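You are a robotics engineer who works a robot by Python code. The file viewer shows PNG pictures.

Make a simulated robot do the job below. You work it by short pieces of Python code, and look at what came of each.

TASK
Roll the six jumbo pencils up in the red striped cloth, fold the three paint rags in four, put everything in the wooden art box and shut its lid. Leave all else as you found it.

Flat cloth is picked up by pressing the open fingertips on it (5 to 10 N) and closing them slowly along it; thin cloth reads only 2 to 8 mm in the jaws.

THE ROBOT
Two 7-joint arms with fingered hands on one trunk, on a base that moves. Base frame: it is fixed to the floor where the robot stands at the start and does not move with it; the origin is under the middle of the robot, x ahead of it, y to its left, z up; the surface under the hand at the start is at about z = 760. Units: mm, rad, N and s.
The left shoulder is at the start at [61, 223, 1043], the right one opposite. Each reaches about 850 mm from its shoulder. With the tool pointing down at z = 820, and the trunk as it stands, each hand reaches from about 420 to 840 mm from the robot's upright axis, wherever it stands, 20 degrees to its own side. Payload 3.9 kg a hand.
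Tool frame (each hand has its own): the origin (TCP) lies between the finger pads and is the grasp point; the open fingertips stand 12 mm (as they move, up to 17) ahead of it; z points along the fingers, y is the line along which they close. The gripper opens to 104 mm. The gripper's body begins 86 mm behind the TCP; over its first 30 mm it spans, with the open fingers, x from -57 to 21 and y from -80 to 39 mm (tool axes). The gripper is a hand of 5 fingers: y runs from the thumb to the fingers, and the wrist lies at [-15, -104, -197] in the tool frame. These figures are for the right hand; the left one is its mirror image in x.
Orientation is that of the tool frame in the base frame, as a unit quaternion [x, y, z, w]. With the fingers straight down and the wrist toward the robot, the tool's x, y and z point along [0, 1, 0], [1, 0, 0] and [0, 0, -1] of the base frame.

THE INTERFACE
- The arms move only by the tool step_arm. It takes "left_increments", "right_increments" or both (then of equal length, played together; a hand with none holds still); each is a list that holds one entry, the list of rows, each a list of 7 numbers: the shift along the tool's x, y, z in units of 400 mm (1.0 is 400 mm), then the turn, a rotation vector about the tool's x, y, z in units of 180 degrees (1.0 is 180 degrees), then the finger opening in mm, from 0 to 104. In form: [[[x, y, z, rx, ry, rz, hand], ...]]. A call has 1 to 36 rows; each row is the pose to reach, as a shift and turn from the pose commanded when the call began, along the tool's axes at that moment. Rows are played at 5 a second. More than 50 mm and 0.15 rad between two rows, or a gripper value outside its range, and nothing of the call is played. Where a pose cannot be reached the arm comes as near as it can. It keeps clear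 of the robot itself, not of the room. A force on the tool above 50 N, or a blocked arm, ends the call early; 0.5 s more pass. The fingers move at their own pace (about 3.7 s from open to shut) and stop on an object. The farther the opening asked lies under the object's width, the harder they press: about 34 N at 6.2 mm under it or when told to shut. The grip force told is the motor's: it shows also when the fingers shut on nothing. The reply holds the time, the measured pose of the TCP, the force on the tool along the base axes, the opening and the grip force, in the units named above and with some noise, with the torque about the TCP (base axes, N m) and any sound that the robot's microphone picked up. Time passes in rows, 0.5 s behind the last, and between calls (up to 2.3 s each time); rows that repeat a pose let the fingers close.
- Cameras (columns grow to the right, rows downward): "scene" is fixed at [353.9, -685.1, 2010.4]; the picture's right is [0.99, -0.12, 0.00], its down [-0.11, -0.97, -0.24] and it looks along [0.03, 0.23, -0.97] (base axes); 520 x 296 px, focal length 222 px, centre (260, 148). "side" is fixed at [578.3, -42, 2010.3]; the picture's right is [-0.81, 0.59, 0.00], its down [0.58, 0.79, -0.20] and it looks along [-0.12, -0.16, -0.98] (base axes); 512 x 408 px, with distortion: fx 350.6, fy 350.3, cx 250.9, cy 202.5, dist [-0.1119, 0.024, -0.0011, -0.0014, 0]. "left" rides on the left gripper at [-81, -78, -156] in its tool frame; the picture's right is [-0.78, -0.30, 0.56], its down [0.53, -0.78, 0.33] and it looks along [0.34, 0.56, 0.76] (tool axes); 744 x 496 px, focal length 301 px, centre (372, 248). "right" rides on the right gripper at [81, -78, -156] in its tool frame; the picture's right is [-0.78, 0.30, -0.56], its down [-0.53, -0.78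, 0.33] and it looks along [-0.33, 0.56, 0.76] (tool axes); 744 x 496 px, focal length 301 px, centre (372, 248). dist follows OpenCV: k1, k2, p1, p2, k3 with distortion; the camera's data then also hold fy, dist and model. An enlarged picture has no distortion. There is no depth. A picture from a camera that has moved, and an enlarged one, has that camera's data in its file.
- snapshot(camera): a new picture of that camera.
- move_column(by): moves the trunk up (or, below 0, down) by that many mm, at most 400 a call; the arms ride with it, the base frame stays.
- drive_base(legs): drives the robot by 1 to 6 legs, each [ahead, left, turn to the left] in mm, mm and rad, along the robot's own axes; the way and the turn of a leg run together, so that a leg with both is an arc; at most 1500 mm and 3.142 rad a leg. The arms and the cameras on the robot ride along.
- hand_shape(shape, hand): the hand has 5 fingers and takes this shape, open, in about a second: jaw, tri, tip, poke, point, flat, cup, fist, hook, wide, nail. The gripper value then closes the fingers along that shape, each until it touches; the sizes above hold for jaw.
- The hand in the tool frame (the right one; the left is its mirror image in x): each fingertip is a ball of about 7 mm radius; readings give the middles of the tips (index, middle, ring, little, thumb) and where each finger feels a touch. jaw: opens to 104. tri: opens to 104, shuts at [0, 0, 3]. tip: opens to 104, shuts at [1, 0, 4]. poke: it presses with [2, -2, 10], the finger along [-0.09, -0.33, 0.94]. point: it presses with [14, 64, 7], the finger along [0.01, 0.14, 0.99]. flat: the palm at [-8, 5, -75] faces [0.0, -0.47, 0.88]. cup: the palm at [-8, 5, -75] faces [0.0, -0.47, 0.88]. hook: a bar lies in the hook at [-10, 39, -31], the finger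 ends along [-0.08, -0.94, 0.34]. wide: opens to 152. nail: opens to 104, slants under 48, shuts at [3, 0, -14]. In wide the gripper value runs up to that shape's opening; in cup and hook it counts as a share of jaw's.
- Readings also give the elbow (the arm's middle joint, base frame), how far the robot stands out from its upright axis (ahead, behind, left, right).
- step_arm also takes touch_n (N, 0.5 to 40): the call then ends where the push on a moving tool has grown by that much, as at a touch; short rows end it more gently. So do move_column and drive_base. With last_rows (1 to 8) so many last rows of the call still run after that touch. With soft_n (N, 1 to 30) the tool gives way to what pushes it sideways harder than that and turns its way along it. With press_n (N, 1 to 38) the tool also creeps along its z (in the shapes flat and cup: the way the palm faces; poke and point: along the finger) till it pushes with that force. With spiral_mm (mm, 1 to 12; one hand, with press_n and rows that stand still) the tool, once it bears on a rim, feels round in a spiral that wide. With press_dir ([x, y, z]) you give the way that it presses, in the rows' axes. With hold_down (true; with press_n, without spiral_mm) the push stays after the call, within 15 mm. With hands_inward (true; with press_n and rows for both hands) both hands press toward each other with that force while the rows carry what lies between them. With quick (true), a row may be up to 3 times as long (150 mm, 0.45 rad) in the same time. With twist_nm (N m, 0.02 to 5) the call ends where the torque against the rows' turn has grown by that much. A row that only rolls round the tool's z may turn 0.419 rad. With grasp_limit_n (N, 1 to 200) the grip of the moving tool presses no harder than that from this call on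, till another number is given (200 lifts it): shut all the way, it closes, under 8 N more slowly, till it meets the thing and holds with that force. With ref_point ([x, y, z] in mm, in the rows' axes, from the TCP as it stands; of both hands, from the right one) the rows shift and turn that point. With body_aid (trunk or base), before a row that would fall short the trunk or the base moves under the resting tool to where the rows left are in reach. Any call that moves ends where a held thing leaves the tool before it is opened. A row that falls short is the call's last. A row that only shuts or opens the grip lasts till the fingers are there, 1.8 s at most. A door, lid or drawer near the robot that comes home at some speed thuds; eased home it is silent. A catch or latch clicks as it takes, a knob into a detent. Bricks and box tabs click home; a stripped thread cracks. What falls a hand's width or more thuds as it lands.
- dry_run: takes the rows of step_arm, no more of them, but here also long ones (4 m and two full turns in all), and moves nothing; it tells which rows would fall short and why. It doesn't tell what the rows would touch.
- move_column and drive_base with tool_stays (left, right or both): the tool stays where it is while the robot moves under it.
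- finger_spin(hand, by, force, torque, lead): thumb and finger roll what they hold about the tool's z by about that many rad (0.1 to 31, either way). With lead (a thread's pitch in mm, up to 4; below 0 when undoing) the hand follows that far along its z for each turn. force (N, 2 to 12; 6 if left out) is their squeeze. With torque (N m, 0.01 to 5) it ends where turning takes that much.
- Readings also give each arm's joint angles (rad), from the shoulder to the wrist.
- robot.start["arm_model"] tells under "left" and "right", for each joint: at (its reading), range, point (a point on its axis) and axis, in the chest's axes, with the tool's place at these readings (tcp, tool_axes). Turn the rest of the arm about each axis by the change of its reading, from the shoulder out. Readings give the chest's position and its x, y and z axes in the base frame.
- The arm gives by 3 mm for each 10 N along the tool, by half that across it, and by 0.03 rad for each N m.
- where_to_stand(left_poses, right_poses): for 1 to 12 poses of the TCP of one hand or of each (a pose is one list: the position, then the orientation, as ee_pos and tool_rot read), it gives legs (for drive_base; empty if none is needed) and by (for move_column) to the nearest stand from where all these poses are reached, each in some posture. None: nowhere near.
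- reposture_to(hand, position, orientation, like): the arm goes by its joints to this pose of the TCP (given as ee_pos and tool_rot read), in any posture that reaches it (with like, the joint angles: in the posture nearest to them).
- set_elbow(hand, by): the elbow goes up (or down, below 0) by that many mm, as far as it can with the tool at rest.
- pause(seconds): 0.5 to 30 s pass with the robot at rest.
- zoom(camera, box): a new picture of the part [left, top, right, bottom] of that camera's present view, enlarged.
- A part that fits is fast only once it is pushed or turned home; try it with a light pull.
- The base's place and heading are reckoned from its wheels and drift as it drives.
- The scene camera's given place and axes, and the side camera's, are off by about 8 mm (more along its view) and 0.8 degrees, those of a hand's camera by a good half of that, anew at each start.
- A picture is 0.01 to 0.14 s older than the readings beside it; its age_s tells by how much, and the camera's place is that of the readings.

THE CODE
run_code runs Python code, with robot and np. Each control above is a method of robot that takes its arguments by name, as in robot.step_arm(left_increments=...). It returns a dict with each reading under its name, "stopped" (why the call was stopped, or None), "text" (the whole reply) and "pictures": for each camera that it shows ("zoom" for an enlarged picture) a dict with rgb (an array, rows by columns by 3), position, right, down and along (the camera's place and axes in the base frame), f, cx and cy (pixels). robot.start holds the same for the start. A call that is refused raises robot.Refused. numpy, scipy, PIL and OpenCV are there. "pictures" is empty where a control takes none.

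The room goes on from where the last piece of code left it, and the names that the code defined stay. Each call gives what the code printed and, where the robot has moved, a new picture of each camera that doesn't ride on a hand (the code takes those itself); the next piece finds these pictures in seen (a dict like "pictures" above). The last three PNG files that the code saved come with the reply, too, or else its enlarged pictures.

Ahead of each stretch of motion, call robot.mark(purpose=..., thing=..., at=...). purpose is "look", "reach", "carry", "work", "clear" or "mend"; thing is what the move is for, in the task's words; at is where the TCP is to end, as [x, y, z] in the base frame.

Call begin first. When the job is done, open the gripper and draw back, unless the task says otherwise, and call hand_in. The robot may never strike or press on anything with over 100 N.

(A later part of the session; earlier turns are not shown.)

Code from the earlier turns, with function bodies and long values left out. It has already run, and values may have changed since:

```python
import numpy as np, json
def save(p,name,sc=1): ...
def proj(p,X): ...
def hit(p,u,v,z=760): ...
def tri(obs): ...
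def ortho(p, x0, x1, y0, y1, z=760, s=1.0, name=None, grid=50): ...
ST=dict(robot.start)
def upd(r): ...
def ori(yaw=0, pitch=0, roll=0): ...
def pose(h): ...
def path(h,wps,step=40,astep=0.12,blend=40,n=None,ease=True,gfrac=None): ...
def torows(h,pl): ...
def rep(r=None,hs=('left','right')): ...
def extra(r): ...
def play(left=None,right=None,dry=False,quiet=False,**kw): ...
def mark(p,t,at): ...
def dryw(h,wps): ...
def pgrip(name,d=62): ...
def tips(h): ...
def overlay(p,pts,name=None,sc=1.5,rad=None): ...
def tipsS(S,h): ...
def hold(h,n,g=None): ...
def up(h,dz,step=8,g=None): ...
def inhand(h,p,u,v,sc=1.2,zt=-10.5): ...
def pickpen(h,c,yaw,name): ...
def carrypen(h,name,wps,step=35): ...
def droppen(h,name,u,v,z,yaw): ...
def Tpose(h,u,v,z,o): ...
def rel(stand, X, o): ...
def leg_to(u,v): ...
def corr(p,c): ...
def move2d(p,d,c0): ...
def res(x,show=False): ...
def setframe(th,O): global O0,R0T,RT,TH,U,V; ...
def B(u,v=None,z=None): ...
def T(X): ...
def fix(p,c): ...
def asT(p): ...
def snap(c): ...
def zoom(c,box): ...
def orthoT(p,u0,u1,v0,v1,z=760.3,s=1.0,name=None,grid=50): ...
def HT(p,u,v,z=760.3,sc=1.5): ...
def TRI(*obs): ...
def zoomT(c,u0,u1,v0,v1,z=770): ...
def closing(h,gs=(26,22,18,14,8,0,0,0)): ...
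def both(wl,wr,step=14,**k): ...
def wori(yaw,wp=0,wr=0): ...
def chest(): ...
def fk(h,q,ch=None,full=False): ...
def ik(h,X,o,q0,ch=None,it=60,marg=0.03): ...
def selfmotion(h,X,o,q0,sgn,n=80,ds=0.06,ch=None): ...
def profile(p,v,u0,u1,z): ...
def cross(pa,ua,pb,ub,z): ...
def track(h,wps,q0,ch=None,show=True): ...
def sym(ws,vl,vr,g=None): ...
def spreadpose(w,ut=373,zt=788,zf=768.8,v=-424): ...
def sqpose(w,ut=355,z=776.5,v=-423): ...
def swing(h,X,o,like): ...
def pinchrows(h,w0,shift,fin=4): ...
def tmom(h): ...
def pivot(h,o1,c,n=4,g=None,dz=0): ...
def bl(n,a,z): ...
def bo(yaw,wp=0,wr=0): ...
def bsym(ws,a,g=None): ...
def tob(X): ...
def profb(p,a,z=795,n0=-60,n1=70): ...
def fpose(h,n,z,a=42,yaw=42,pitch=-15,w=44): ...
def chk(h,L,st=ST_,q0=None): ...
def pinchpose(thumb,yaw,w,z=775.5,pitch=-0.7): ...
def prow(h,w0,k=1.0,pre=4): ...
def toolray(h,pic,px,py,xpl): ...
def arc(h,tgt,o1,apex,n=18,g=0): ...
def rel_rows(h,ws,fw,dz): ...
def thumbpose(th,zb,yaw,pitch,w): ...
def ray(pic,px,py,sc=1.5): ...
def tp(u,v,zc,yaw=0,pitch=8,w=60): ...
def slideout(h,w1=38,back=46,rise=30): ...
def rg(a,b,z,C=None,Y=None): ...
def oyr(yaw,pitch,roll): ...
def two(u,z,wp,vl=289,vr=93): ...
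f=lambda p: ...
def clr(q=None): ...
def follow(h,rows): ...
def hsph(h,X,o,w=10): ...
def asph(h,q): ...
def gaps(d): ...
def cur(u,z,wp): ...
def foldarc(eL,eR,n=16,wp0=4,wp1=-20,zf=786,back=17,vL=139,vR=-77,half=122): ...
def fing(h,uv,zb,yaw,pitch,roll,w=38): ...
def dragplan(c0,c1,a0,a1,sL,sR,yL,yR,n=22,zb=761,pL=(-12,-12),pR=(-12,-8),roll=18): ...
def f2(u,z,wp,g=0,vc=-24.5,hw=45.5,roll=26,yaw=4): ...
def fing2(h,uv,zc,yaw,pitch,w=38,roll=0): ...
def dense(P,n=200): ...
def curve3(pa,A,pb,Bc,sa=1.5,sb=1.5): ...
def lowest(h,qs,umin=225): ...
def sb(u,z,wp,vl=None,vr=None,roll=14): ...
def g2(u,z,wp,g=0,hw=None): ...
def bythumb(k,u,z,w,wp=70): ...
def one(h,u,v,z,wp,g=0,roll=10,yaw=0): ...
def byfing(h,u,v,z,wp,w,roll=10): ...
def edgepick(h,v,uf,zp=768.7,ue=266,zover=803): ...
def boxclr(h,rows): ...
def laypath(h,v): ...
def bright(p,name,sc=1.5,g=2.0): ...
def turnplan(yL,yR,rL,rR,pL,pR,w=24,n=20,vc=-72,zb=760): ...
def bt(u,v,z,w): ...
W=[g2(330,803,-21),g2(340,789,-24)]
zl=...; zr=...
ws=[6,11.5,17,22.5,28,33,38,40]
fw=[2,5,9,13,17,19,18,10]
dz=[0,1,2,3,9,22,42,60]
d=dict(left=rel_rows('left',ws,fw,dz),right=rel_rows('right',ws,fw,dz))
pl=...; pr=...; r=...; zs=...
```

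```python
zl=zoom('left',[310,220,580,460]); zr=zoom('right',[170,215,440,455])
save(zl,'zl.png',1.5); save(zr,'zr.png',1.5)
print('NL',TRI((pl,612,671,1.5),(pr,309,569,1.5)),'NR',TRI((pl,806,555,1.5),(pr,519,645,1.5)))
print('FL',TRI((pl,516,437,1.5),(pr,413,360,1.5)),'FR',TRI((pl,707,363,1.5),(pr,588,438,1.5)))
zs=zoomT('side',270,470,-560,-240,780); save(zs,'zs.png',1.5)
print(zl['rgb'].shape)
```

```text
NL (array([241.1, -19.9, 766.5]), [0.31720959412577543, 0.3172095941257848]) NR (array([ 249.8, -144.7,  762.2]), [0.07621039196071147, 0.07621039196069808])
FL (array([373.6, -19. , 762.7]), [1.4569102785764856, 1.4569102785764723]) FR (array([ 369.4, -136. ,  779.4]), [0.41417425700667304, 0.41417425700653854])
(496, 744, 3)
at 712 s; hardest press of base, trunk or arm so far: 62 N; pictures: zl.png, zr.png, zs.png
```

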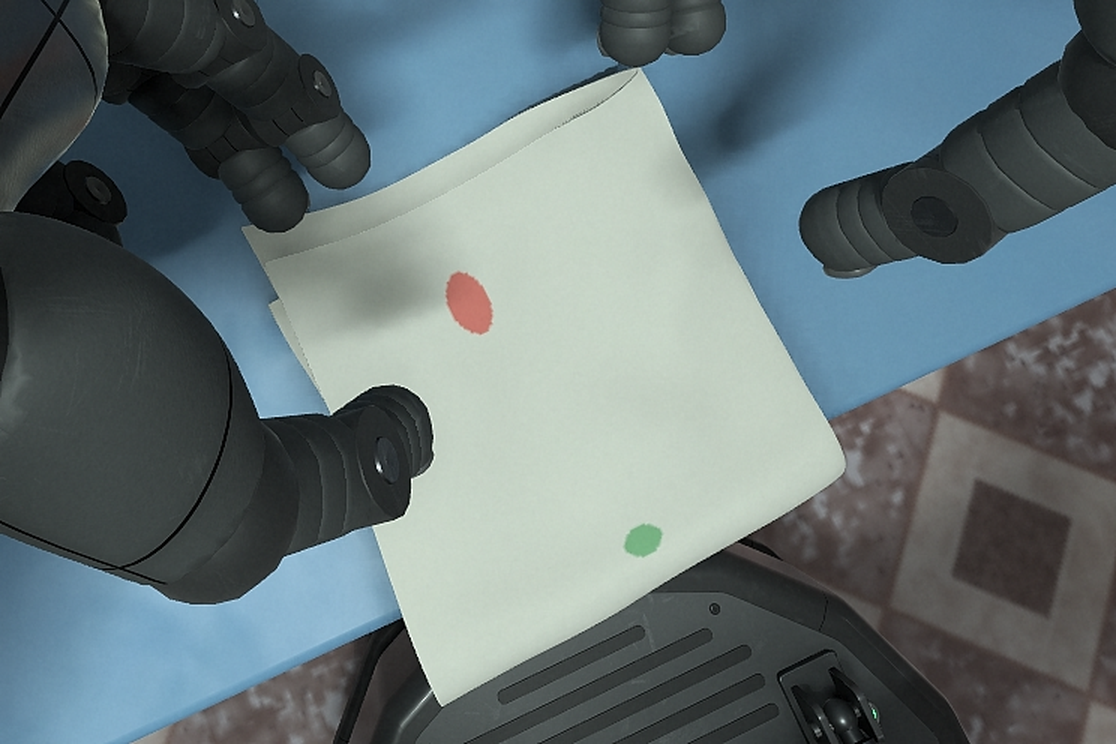

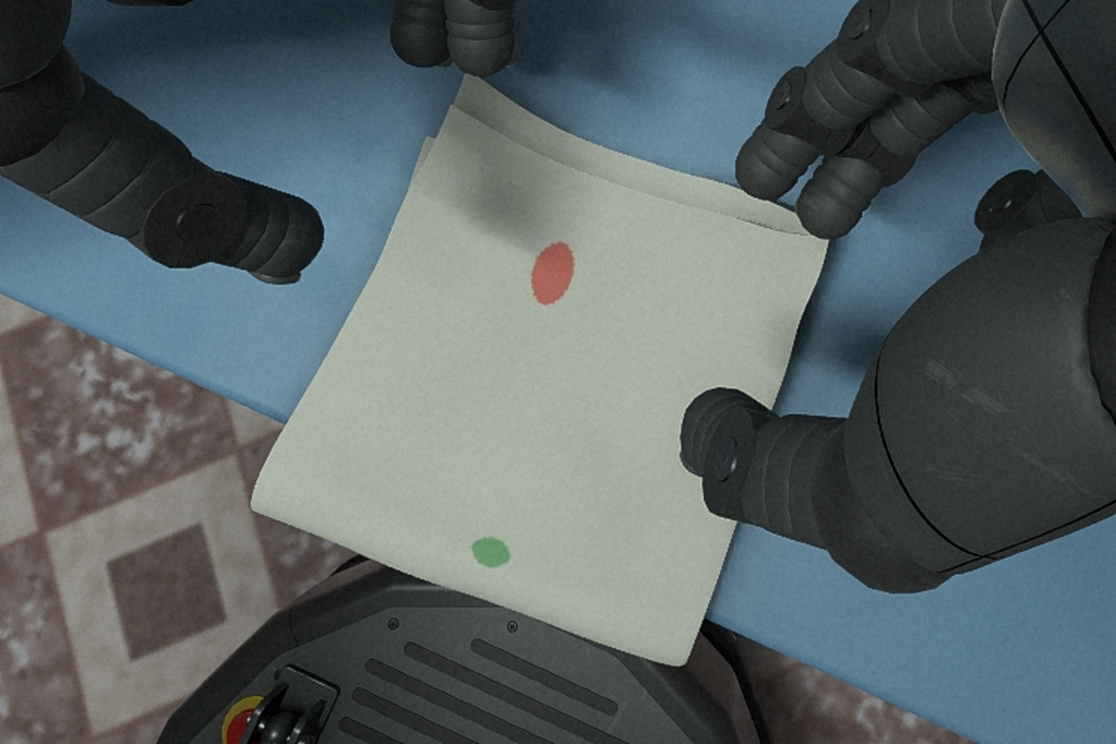

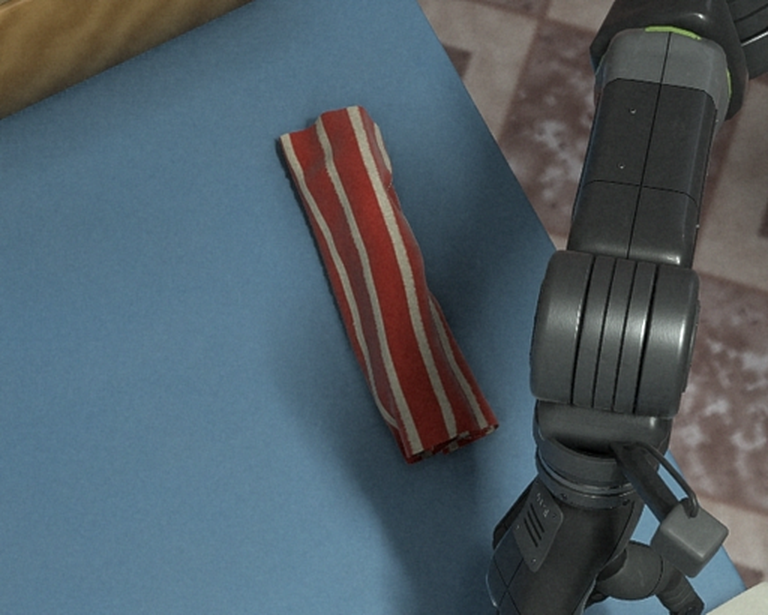

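```python
vC=-82
ap,pull,cl=edgepick('right',vC,284,zp=768.3)
print([T(a[0]) for a in ap])
WR=[one('right',300,-112,868,0,50,20),one('right',232,-92,835,42,62,12),byfing('right',255,vC,812,62,66)]
WL=[one('left',340,20,890,-12,45,18),one('left',325,75,935,0,60,8)]
d=both(WL,WR,step=22)
print(len(d['left']),gaps(d))
for X,o,w in d['right']: print(np.round(T(X+o.apply([0,-(w/2+8),2.8]))),np.round(T(X+o.apply([0,(w/2+8),3.8]))))
r=play(**d,dry=True)
```

```text
[array([240.7, -82.7, 767.8]), array([261.4, -82.7, 760.6]), array([261.4, -82.7, 733.9])]
15 [37, 39, 48, 62, 81, 92, 99, 105, 110, 117, 124, 134, 146, 157, 162]
[ 317. -124.  859.] [ 370. -121.  838.]
[ 302. -120.  861.] [ 359. -118.  845.]
[ 287. -116.  863.] [ 348. -115.  853.]
[ 273. -113.  862.] [ 338. -112.  858.]
[ 261. -109.  858.] [ 328. -109.  861.]
[ 250. -106.  851.] [ 318. -106.  862.]
[ 240. -103.  842.] [ 308. -103.  862.]
[ 230. -100.  833.] [ 298. -100.  861.]
[221. -97. 824.] [287. -97. 860.]
[213. -94. 815.] [276. -94. 858.]
[209. -91. 801.] [267. -91. 853.]
[208. -88. 784.] [262. -88. 843.]
[211. -85. 763.] [258. -85. 829.]
[214. -83. 747.] [256. -83. 817.]
[216. -82. 740.] [255. -82. 812.]
DRY every row is in reach
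left fingertips at the last pose, as now bent (base frame): [[355.0, 11.0, 933.0], [358.0, 28.0, 930.0], [328.0, 57.0, 987.0], [329.0, 70.0, 992.0], [302.0, 28.0, 932.0]]
right fingertips at the last pose, as now bent (base frame): [[230.0, -110.0, 800.0], [231.0, -128.0, 799.0], [162.0, -145.0, 796.0], [157.0, -156.0, 797.0], [205.0, -116.0, 753.0]]
at 712 s; hardest press of base, trunk or arm so far: 62 N; pictures: scene, side
```

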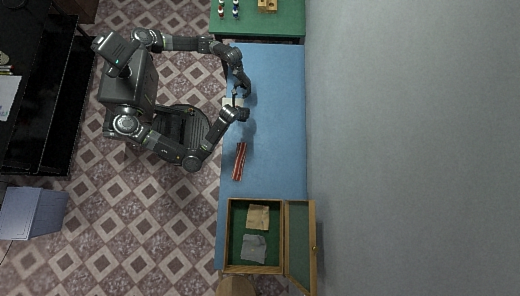

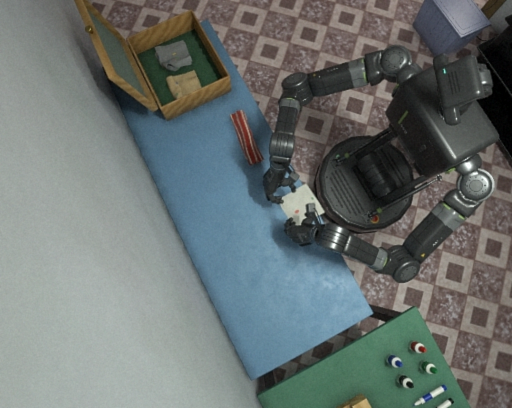

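```python
c=[clr(q) for q in follow('left',d['left'])]; print(c)
if min(c)>35:
    mark('reach','cream paint rag',WR[-1][0])
    r=play(**d)
    print(clr())
    pr=snap('right'); bright(pr,'r.png',1.5,1.4)
    zs=zoomT('side',190,420,-190,30,780); save(zs,'zs.png',1.5)
    print([T(t) for t in tips('right')])
```

```text
[118, 114, 110, 107, 105, 102, 101, 99, 99, 98, 99, 99, 100, 101, 101]
  | left joints allow a turn about the tool's z of: [3.665, -2.443] / right joints allow a turn about the tool's z of: [1.745, -2.793] / hardest press of base, trunk or arm so far: 62 N / stops so far: 1
left T [325.5  74.4 935.4] F [-0.3 -0.3 -0.7] w 59.4 gf 0.2 q [1.32, 0.69, -0.73, 2.06, 0.95, -1.79, 1.0]
right T [231.8 -81.6 778.1] F [ 2.1 -2.5  0.8] w 64.5 gf 0.1 q [0.89, 0.43, -1.81, 2.1, -1.12, -1.66, 1.7]
106
[array([253.5, -72.7, 812.1]), array([256.1, -88.6, 811.5]), array([ 184. , -115.8,  795.7]), array([ 179.8, -127.9,  797.1]), array([215. , -81. , 741.7])]
at 717 s; hardest press of base, trunk or arm so far: 62 N; pictures: scene, side, r.png, zs.png
```

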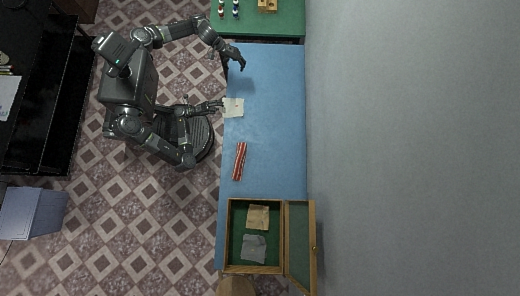

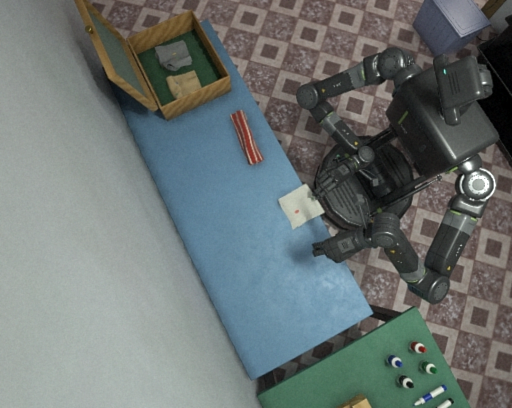

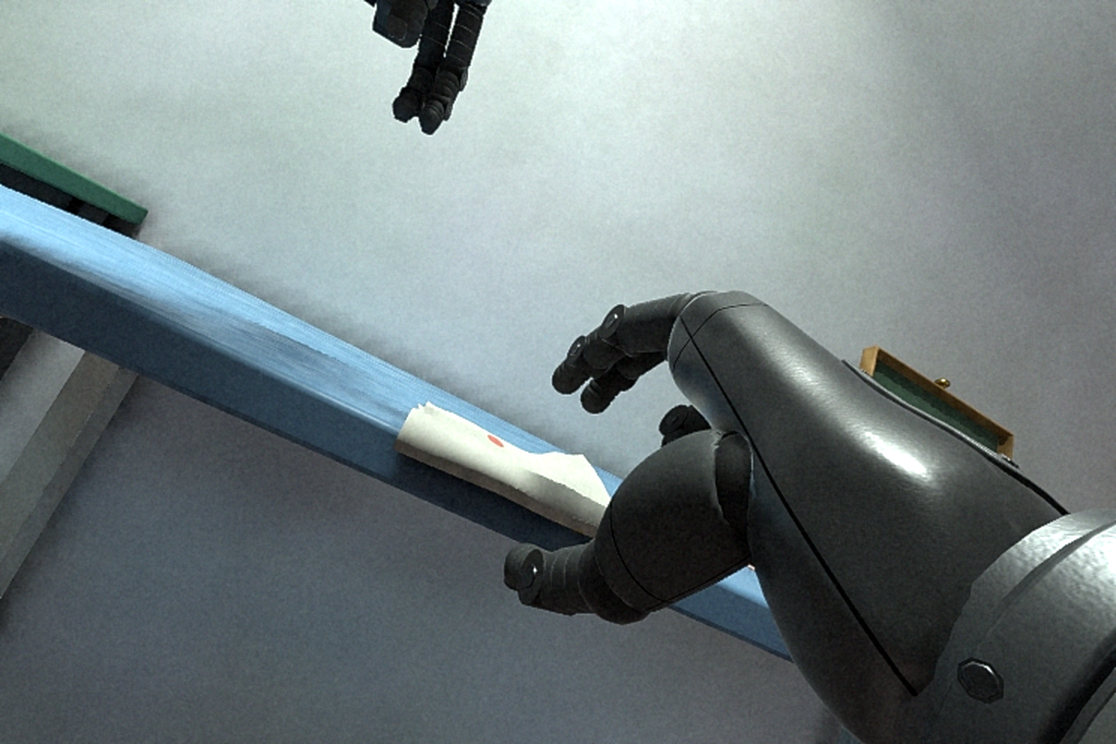

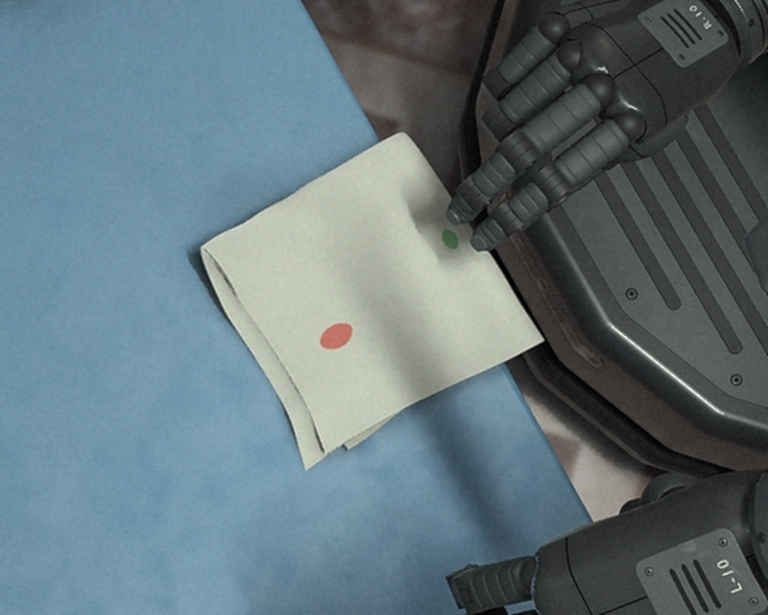

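```python
ap,pull,cl=edgepick('right',vC,284,zp=768.5)
rows=path('right',[ap[0],byfing('right',284,vC,790,62,66),ap[2]],step=9,blend=12)
print(len(rows))
r=play(right=rows+pull+cl,dry=True)
if 'every row' in r['text']:
    mark('reach','cream paint rag',ap[2][0])
    r=play(right=rows)
    print([T(t) for t in tips('right')],ST['right_touch'])
    zr=zoom('right',[220,200,480,400]); bright(zr,'zr.png',1.5,1.4)
    zs=zoomT('side',190,420,-190,30,780); save(zs,'zs.png',1.5)
```

```text
9
DRY every row is in reach
right fingertips at the last pose, as now bent (base frame): [[249.0, -114.0, 802.0], [249.0, -131.0, 801.0], [177.0, -148.0, 775.0], [171.0, -159.0, 776.0], [221.0, -119.0, 726.0]]
  | right joints allow a turn about the tool's z of: [2.094, -3.142] / hardest press of base, trunk or arm so far: 62 N / stops so far: 1
right T [261.2 -82.8 734.6] F [ 1.7 -2.4  3.3] w 65.3 gf 0.0 q [0.88, 0.42, -1.8, 1.91, -1.13, -1.59, 1.85]
[array([282.6, -74. , 768.8]), array([285.5, -91.2, 768.7]), array([ 212.9, -116.6,  751.8]), array([ 208.6, -128.6,  753.1]), array([244.7, -82.1, 698. ])] [[6.2, 9.7, 7.4], [-11.8, 9.8, 6.6], None, None, None]
at 719 s; hardest press of base, trunk or arm so far: 62 N; pictures: scene, side, zr.png, zs.png
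```

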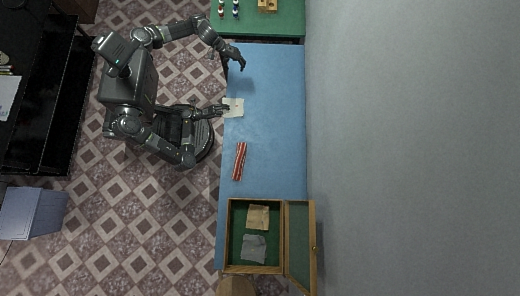

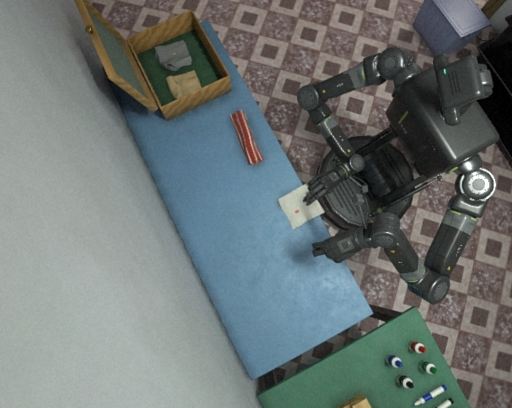

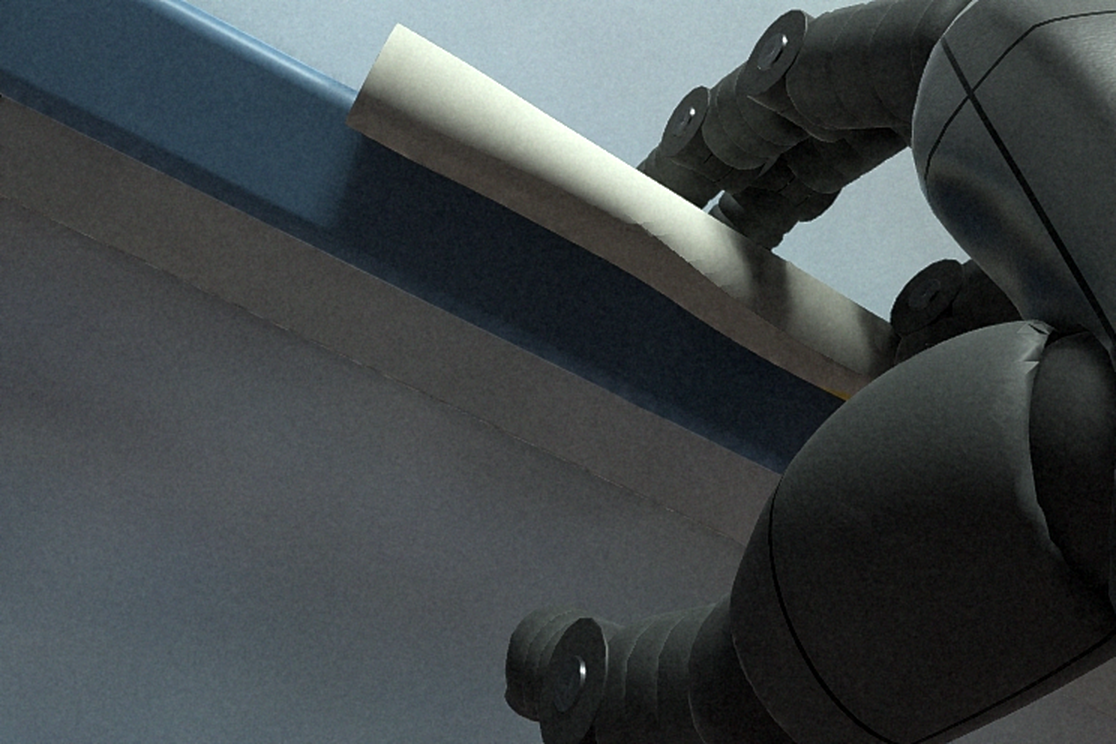

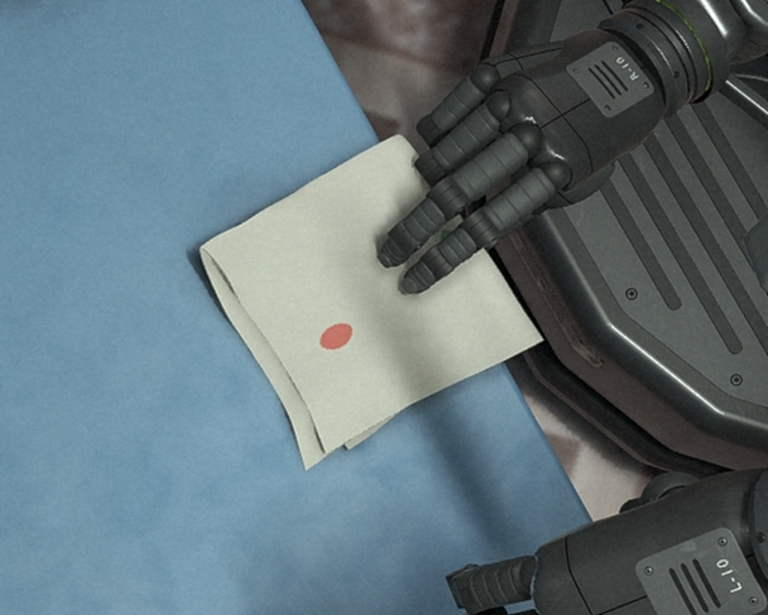

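```python
mark('reach','cream paint rag',cl[-1][0])
r=play(right=pull+cl,grasp_limit_n=15)
print([T(t) for t in tips('right')])
pr=snap('right'); bright(pr,'r.png',1.5,1.5)
zs=zoomT('side',190,420,-190,30,780); save(zs,'zs.png',1.5)
pl=snap('left'); bright(pl,'l.png',1.5,1.2)
```

```text
| right joints allow a turn about the tool's z of: [2.094, -2.967] / hardest press of base, trunk or arm so far: 62 N / stops so far: 1
right T [249.3 -82.6 766.5] F [ 1.4 -2.1  6.6] w 0.0 gf 14.8 q [0.9, 0.41, -1.85, 1.92, -1.26, -1.66, 1.82]
[array([254. , -72.2, 768.6]), array([256.9, -90.4, 769.6]), array([ 197.2, -116.6,  778.4]), array([ 193.4, -128.5,  778.3]), array([249.4, -82.6, 757.1])]
at 724 s; hardest press of base, trunk or arm so far: 62 N; pictures: scene, side, r.png, zs.png, l.png
```

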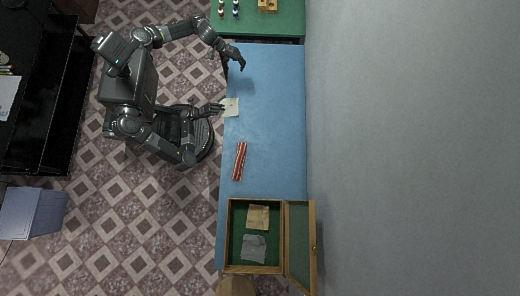

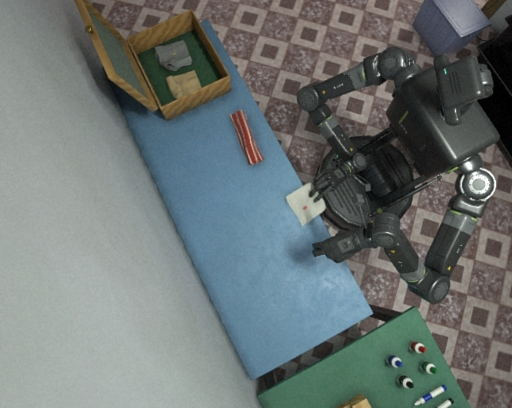

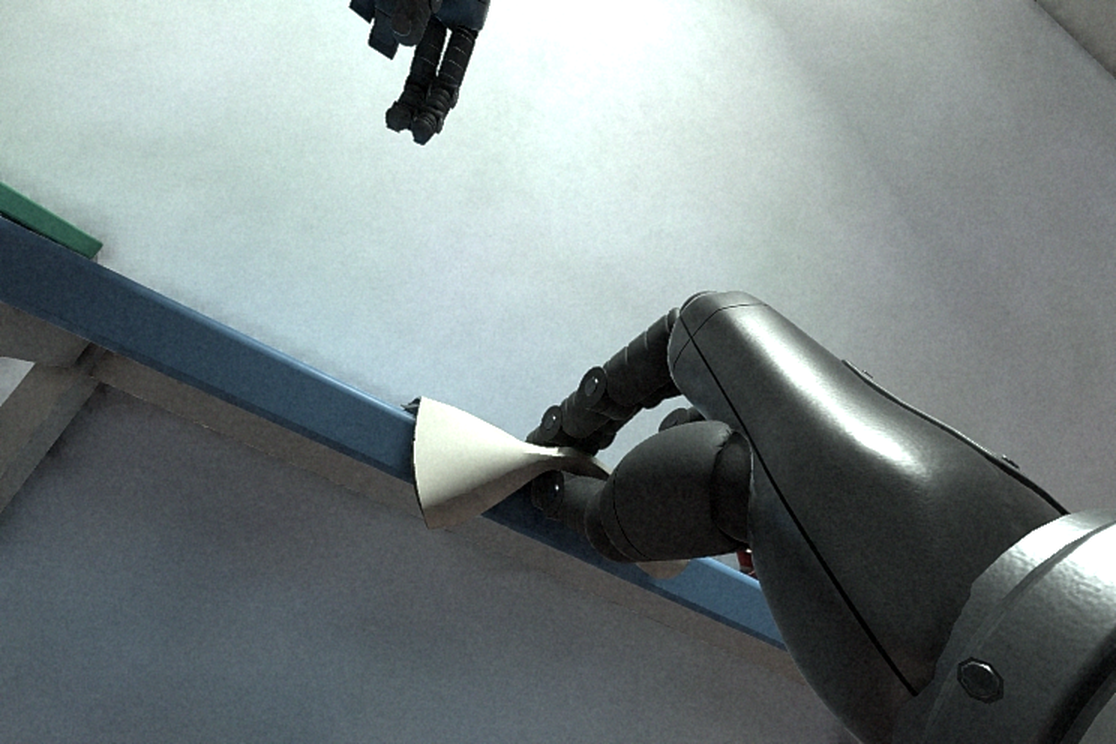

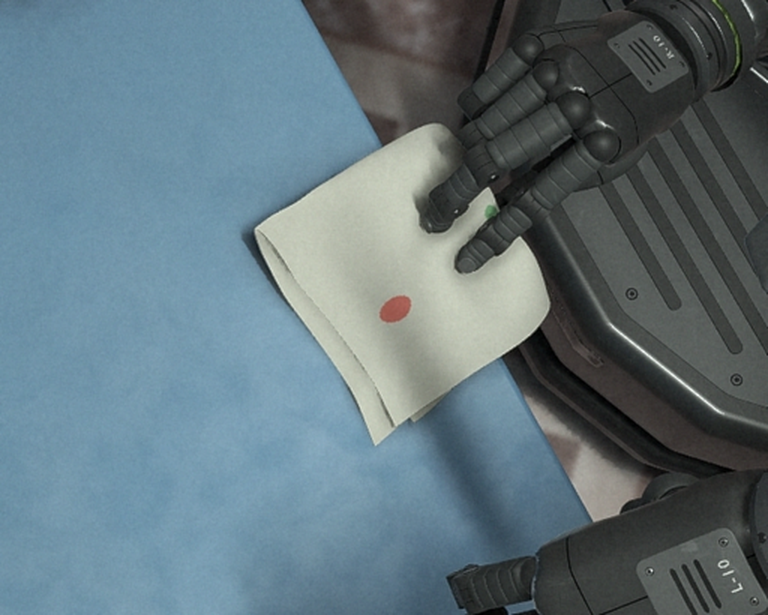

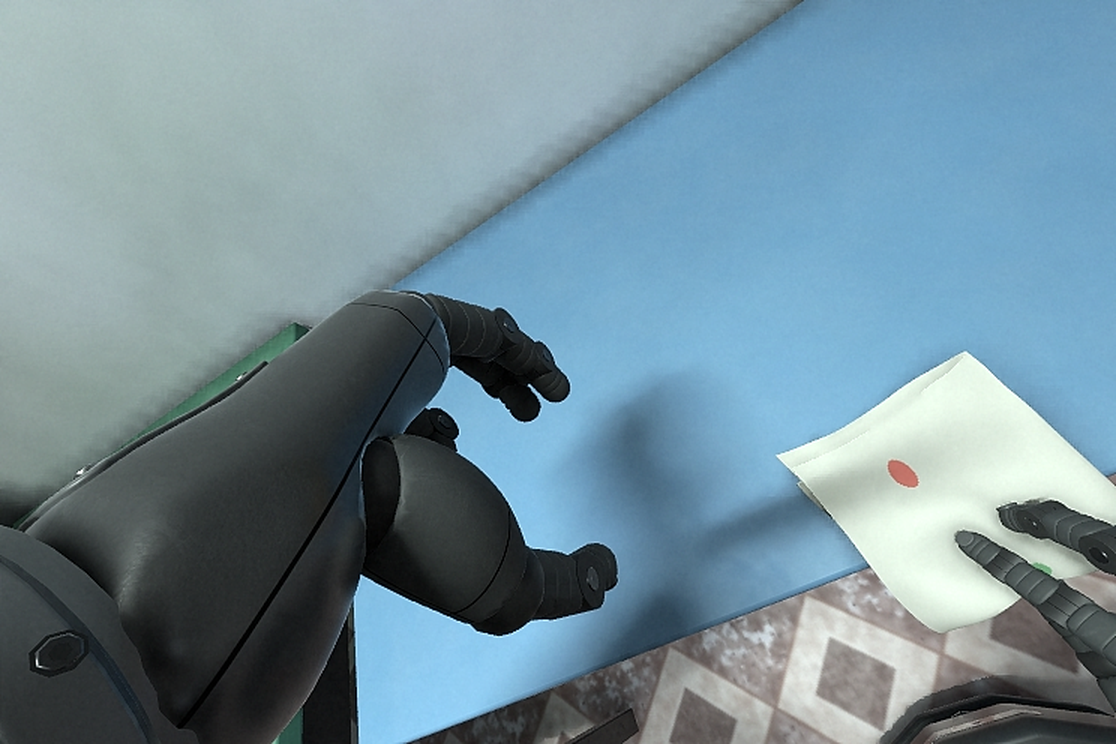

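```python
WR=[one('right',249,-82.6,782,66,0),one('right',256,-84,822,46,0),one('right',275,-90,875,20,0),one('right',310,-100,1005,0,0)]
rows=path('right',WR,step=16,blend=25)
d=dict(right=rows,left=hold('left',len(rows)))
print(len(rows),min(gaps(d)))
r=play(right=rows,dry=True)
if 'every row' in r['text']:
    mark('carry','cream paint rag',WR[-1][0])
    r=play(right=rows)
    pr=snap('right'); bright(pr,'r.png',1.5,1.3)
    pl=snap('left'); bright(pl,'l.png',1.5,1.2)
    zs=zoomT('side',200,420,-200,20,940); save(zs,'zs.png',1.5)
```

```text
18 24
DRY every row is in reach
right fingertips at the last pose, as now bent (base frame): [[295.0, -137.0, 1001.0], [292.0, -161.0, 995.0], [279.0, -181.0, 1058.0], [276.0, -192.0, 1063.0], [281.0, -148.0, 999.0]]
  | right joints allow a turn about the tool's z of: [2.443, -3.142] / hardest press of base, trunk or arm so far: 62 N / stops so far: 1
right T [ 311.3 -100.5 1002.6] F [-0.5 -0.9 -0.8] w 0.0 gf 15.0 q [1.7, 0.37, -1.01, 1.91, 1.05, -1.84, 1.35]
at 730 s; hardest press of base, trunk or arm so far: 62 N; pictures: scene, side, r.png, l.png, zs.png
```

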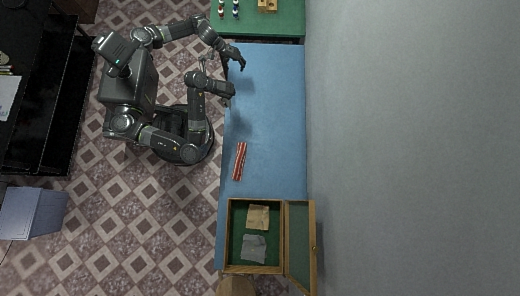

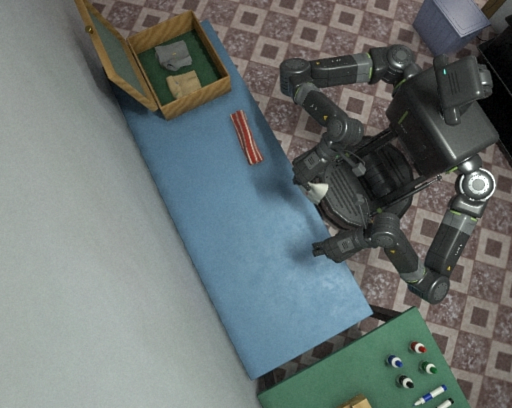

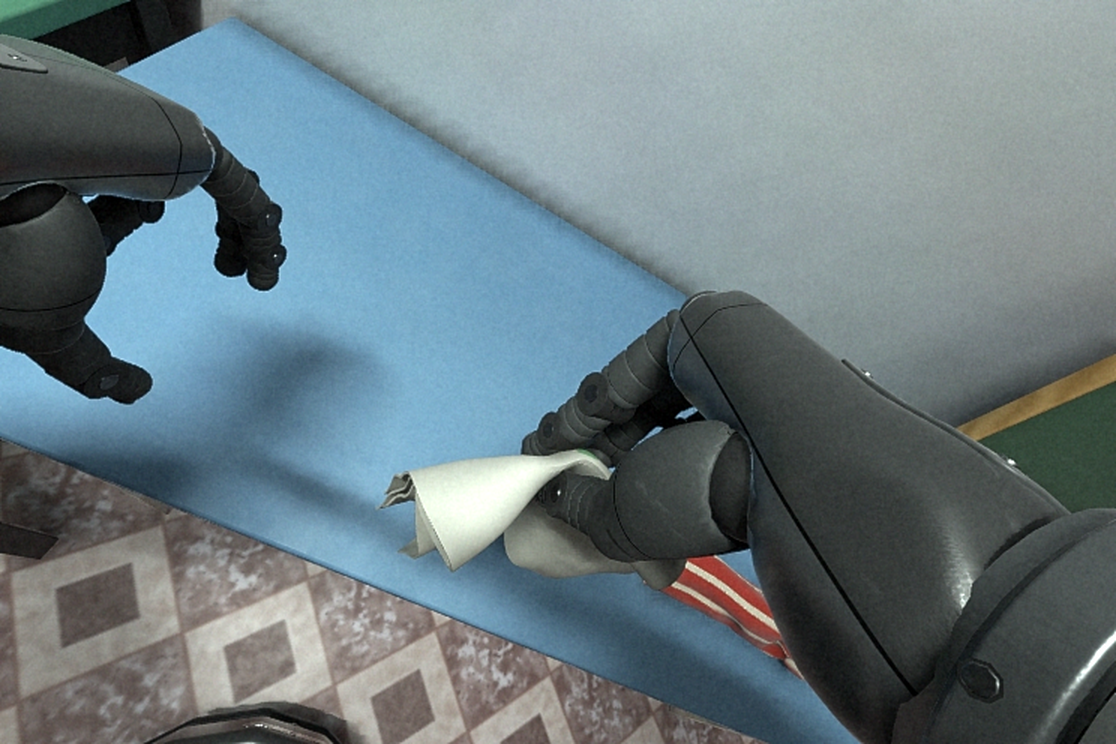

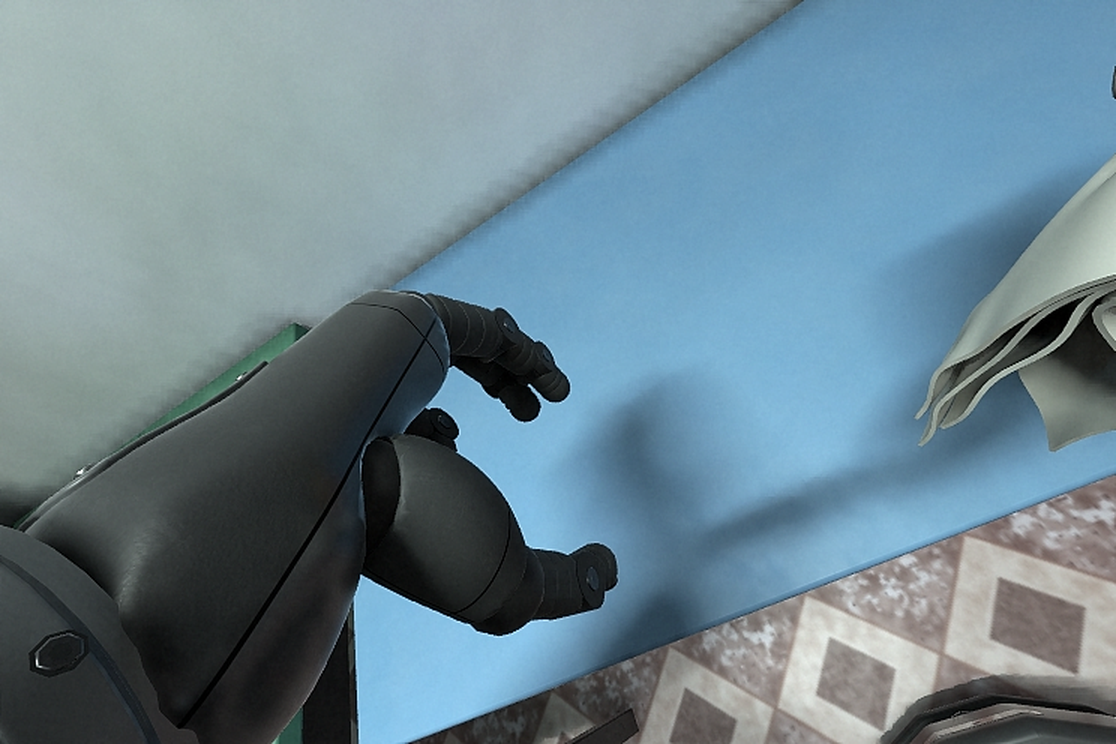

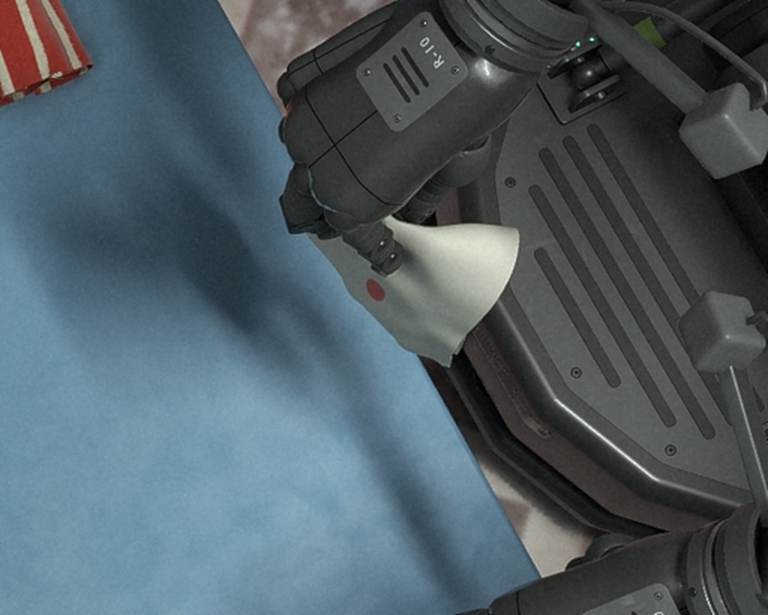

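```python
leg=leg_to(-175,-745); print(leg)
mark('carry','cream paint rag',B(326,-745,1003))
r=upd(robot.drive_base(legs=[leg])); extra(r); rep(r)
print(ST['robot x, y, heading'],T(np.r_[ST['robot x, y, heading'][:2],0]))
pr=snap('right'); bright(pr,'r.png',1.5,1.2)
pl=snap('left'); bright(pl,'l.png',1.5,1.2)
zs=zoomT('side',260,640,-1000,-260,820); save(zs,'zs.png',1.5)
```

```text
[13.058797076534137, -659.7512692232236, -0.004911446118700369]
  | hardest press of base, trunk or arm so far: 62 N / stops so far: 1
left T [ 338.7 -595.6  935.3] F [-0.5 -0.3 -0.5] w 59.4 gf 0.0 q [1.32, 0.69, -0.73, 2.06, 0.95, -1.79, 1.01]
right T [ 322.5 -770.5 1003. ] F [-0.5 -1.  -0.7] w 0.0 gf 14.7 q [1.7, 0.37, -1.02, 1.91, 1.05, -1.84, 1.35]
[-287.6, -722.1, -0.148] [-178.1 -752.6    0. ]
at 736 s; hardest press of base, trunk or arm so far: 62 N; pictures: scene, side, r.png, l.png, zs.png
```

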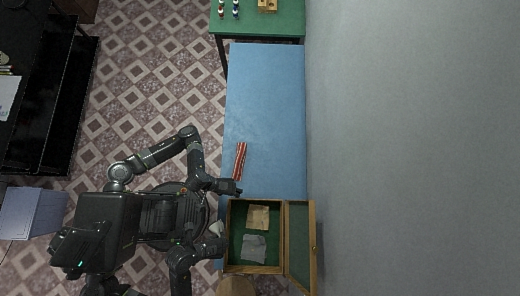

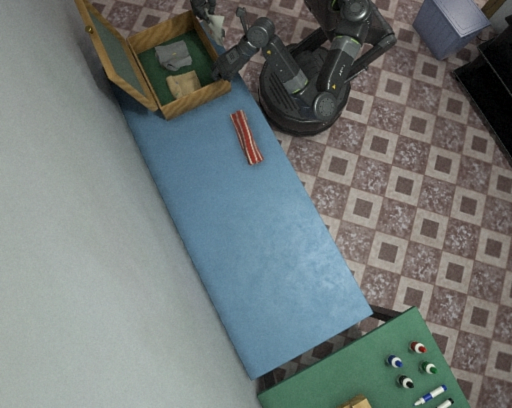

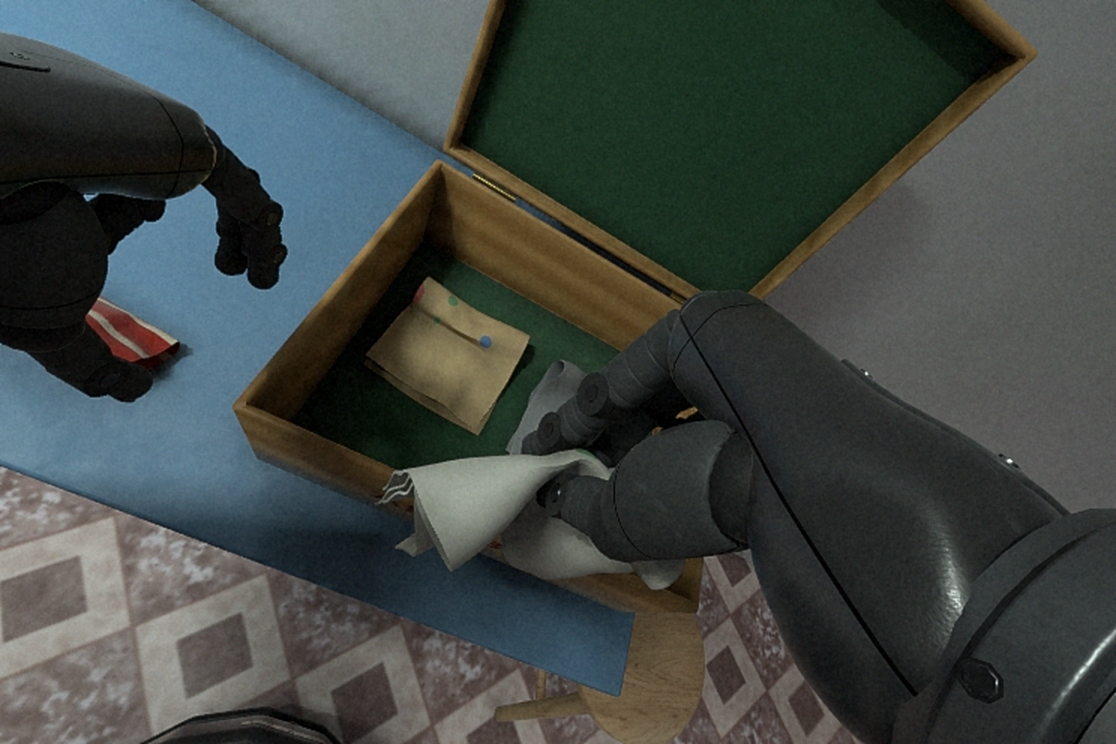

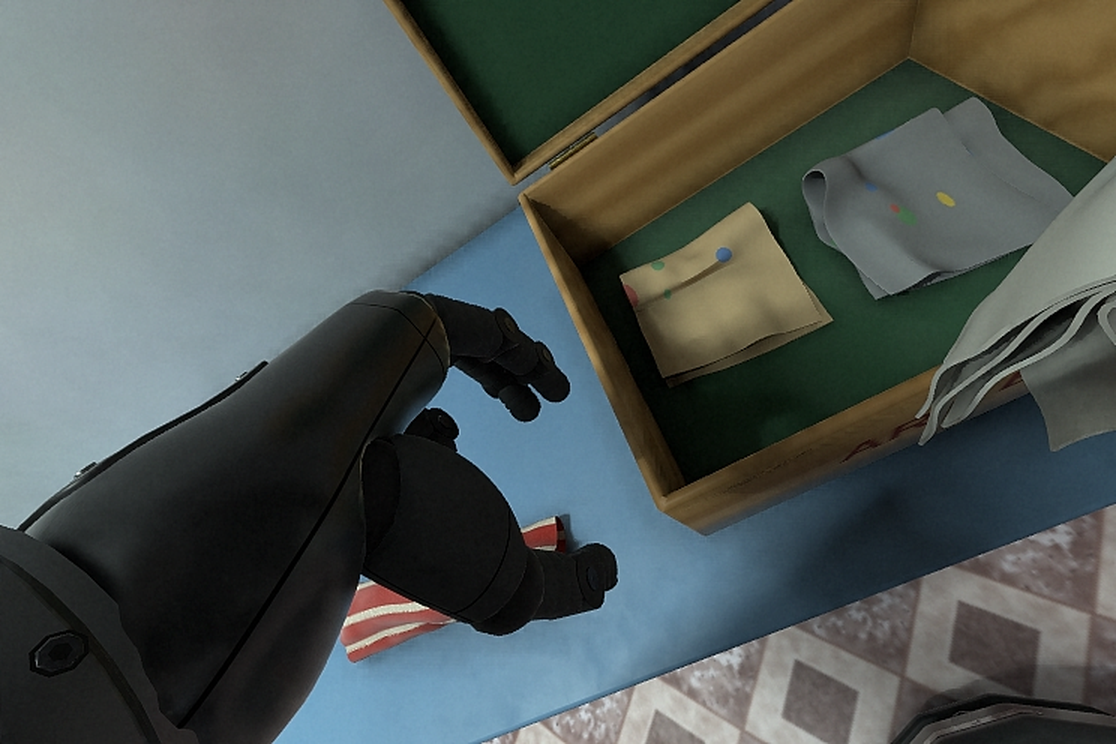

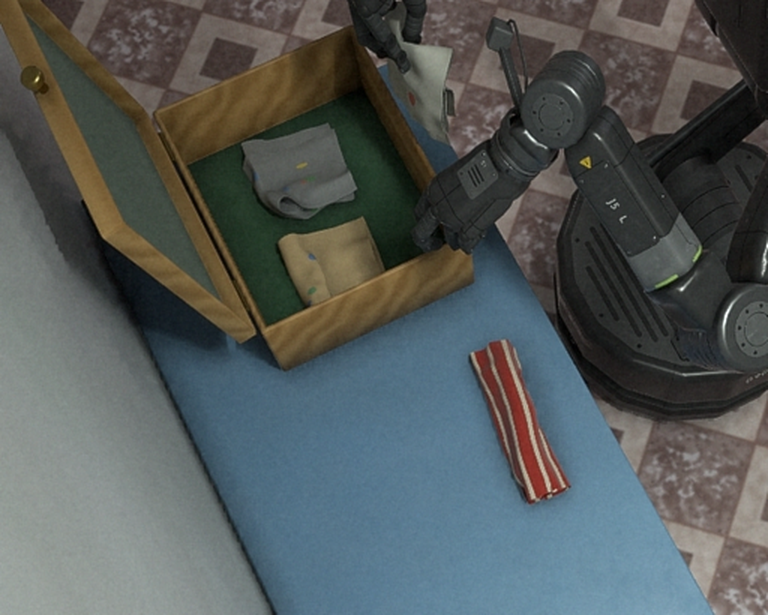

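```python
FL=TRI((pl,519,196,1.5),(pr,440,160,1.5)); NL=TRI((pl,661,510,1.5),(pr,234,407,1.5))
print(FL,NL)
print('hits',HT(pl,519,196,867),HT(pr,440,160,867),HT(pl,661,510,867),HT(pr,234,407,867))
print('inner far right floor',HT(pl,910,58,768))
za=zoom('left',[380,30,744,280]); save(za,'za.png',1.5)
zb=zoom('right',[200,150,440,330]); bright(zb,'zb.png',1.5,1.4)
```

```text
(array([ 602.3, -614.3,  866.1]), [0.07019616445519121, 0.07019616445523283]) (array([ 323.8, -614.2,  867.6]), [0.09937366699737588, 0.09937366699735985])
hits [ 600.9 -614.5  867. ] [ 601.4 -614.5  867. ] [ 323.9 -614.1  867. ] [ 324.1 -614.   867. ]
inner far right floor [ 591.9 -945.3  768. ]
at 739 s; hardest press of base, trunk or arm so far: 62 N; pictures: za.png, zb.png
```

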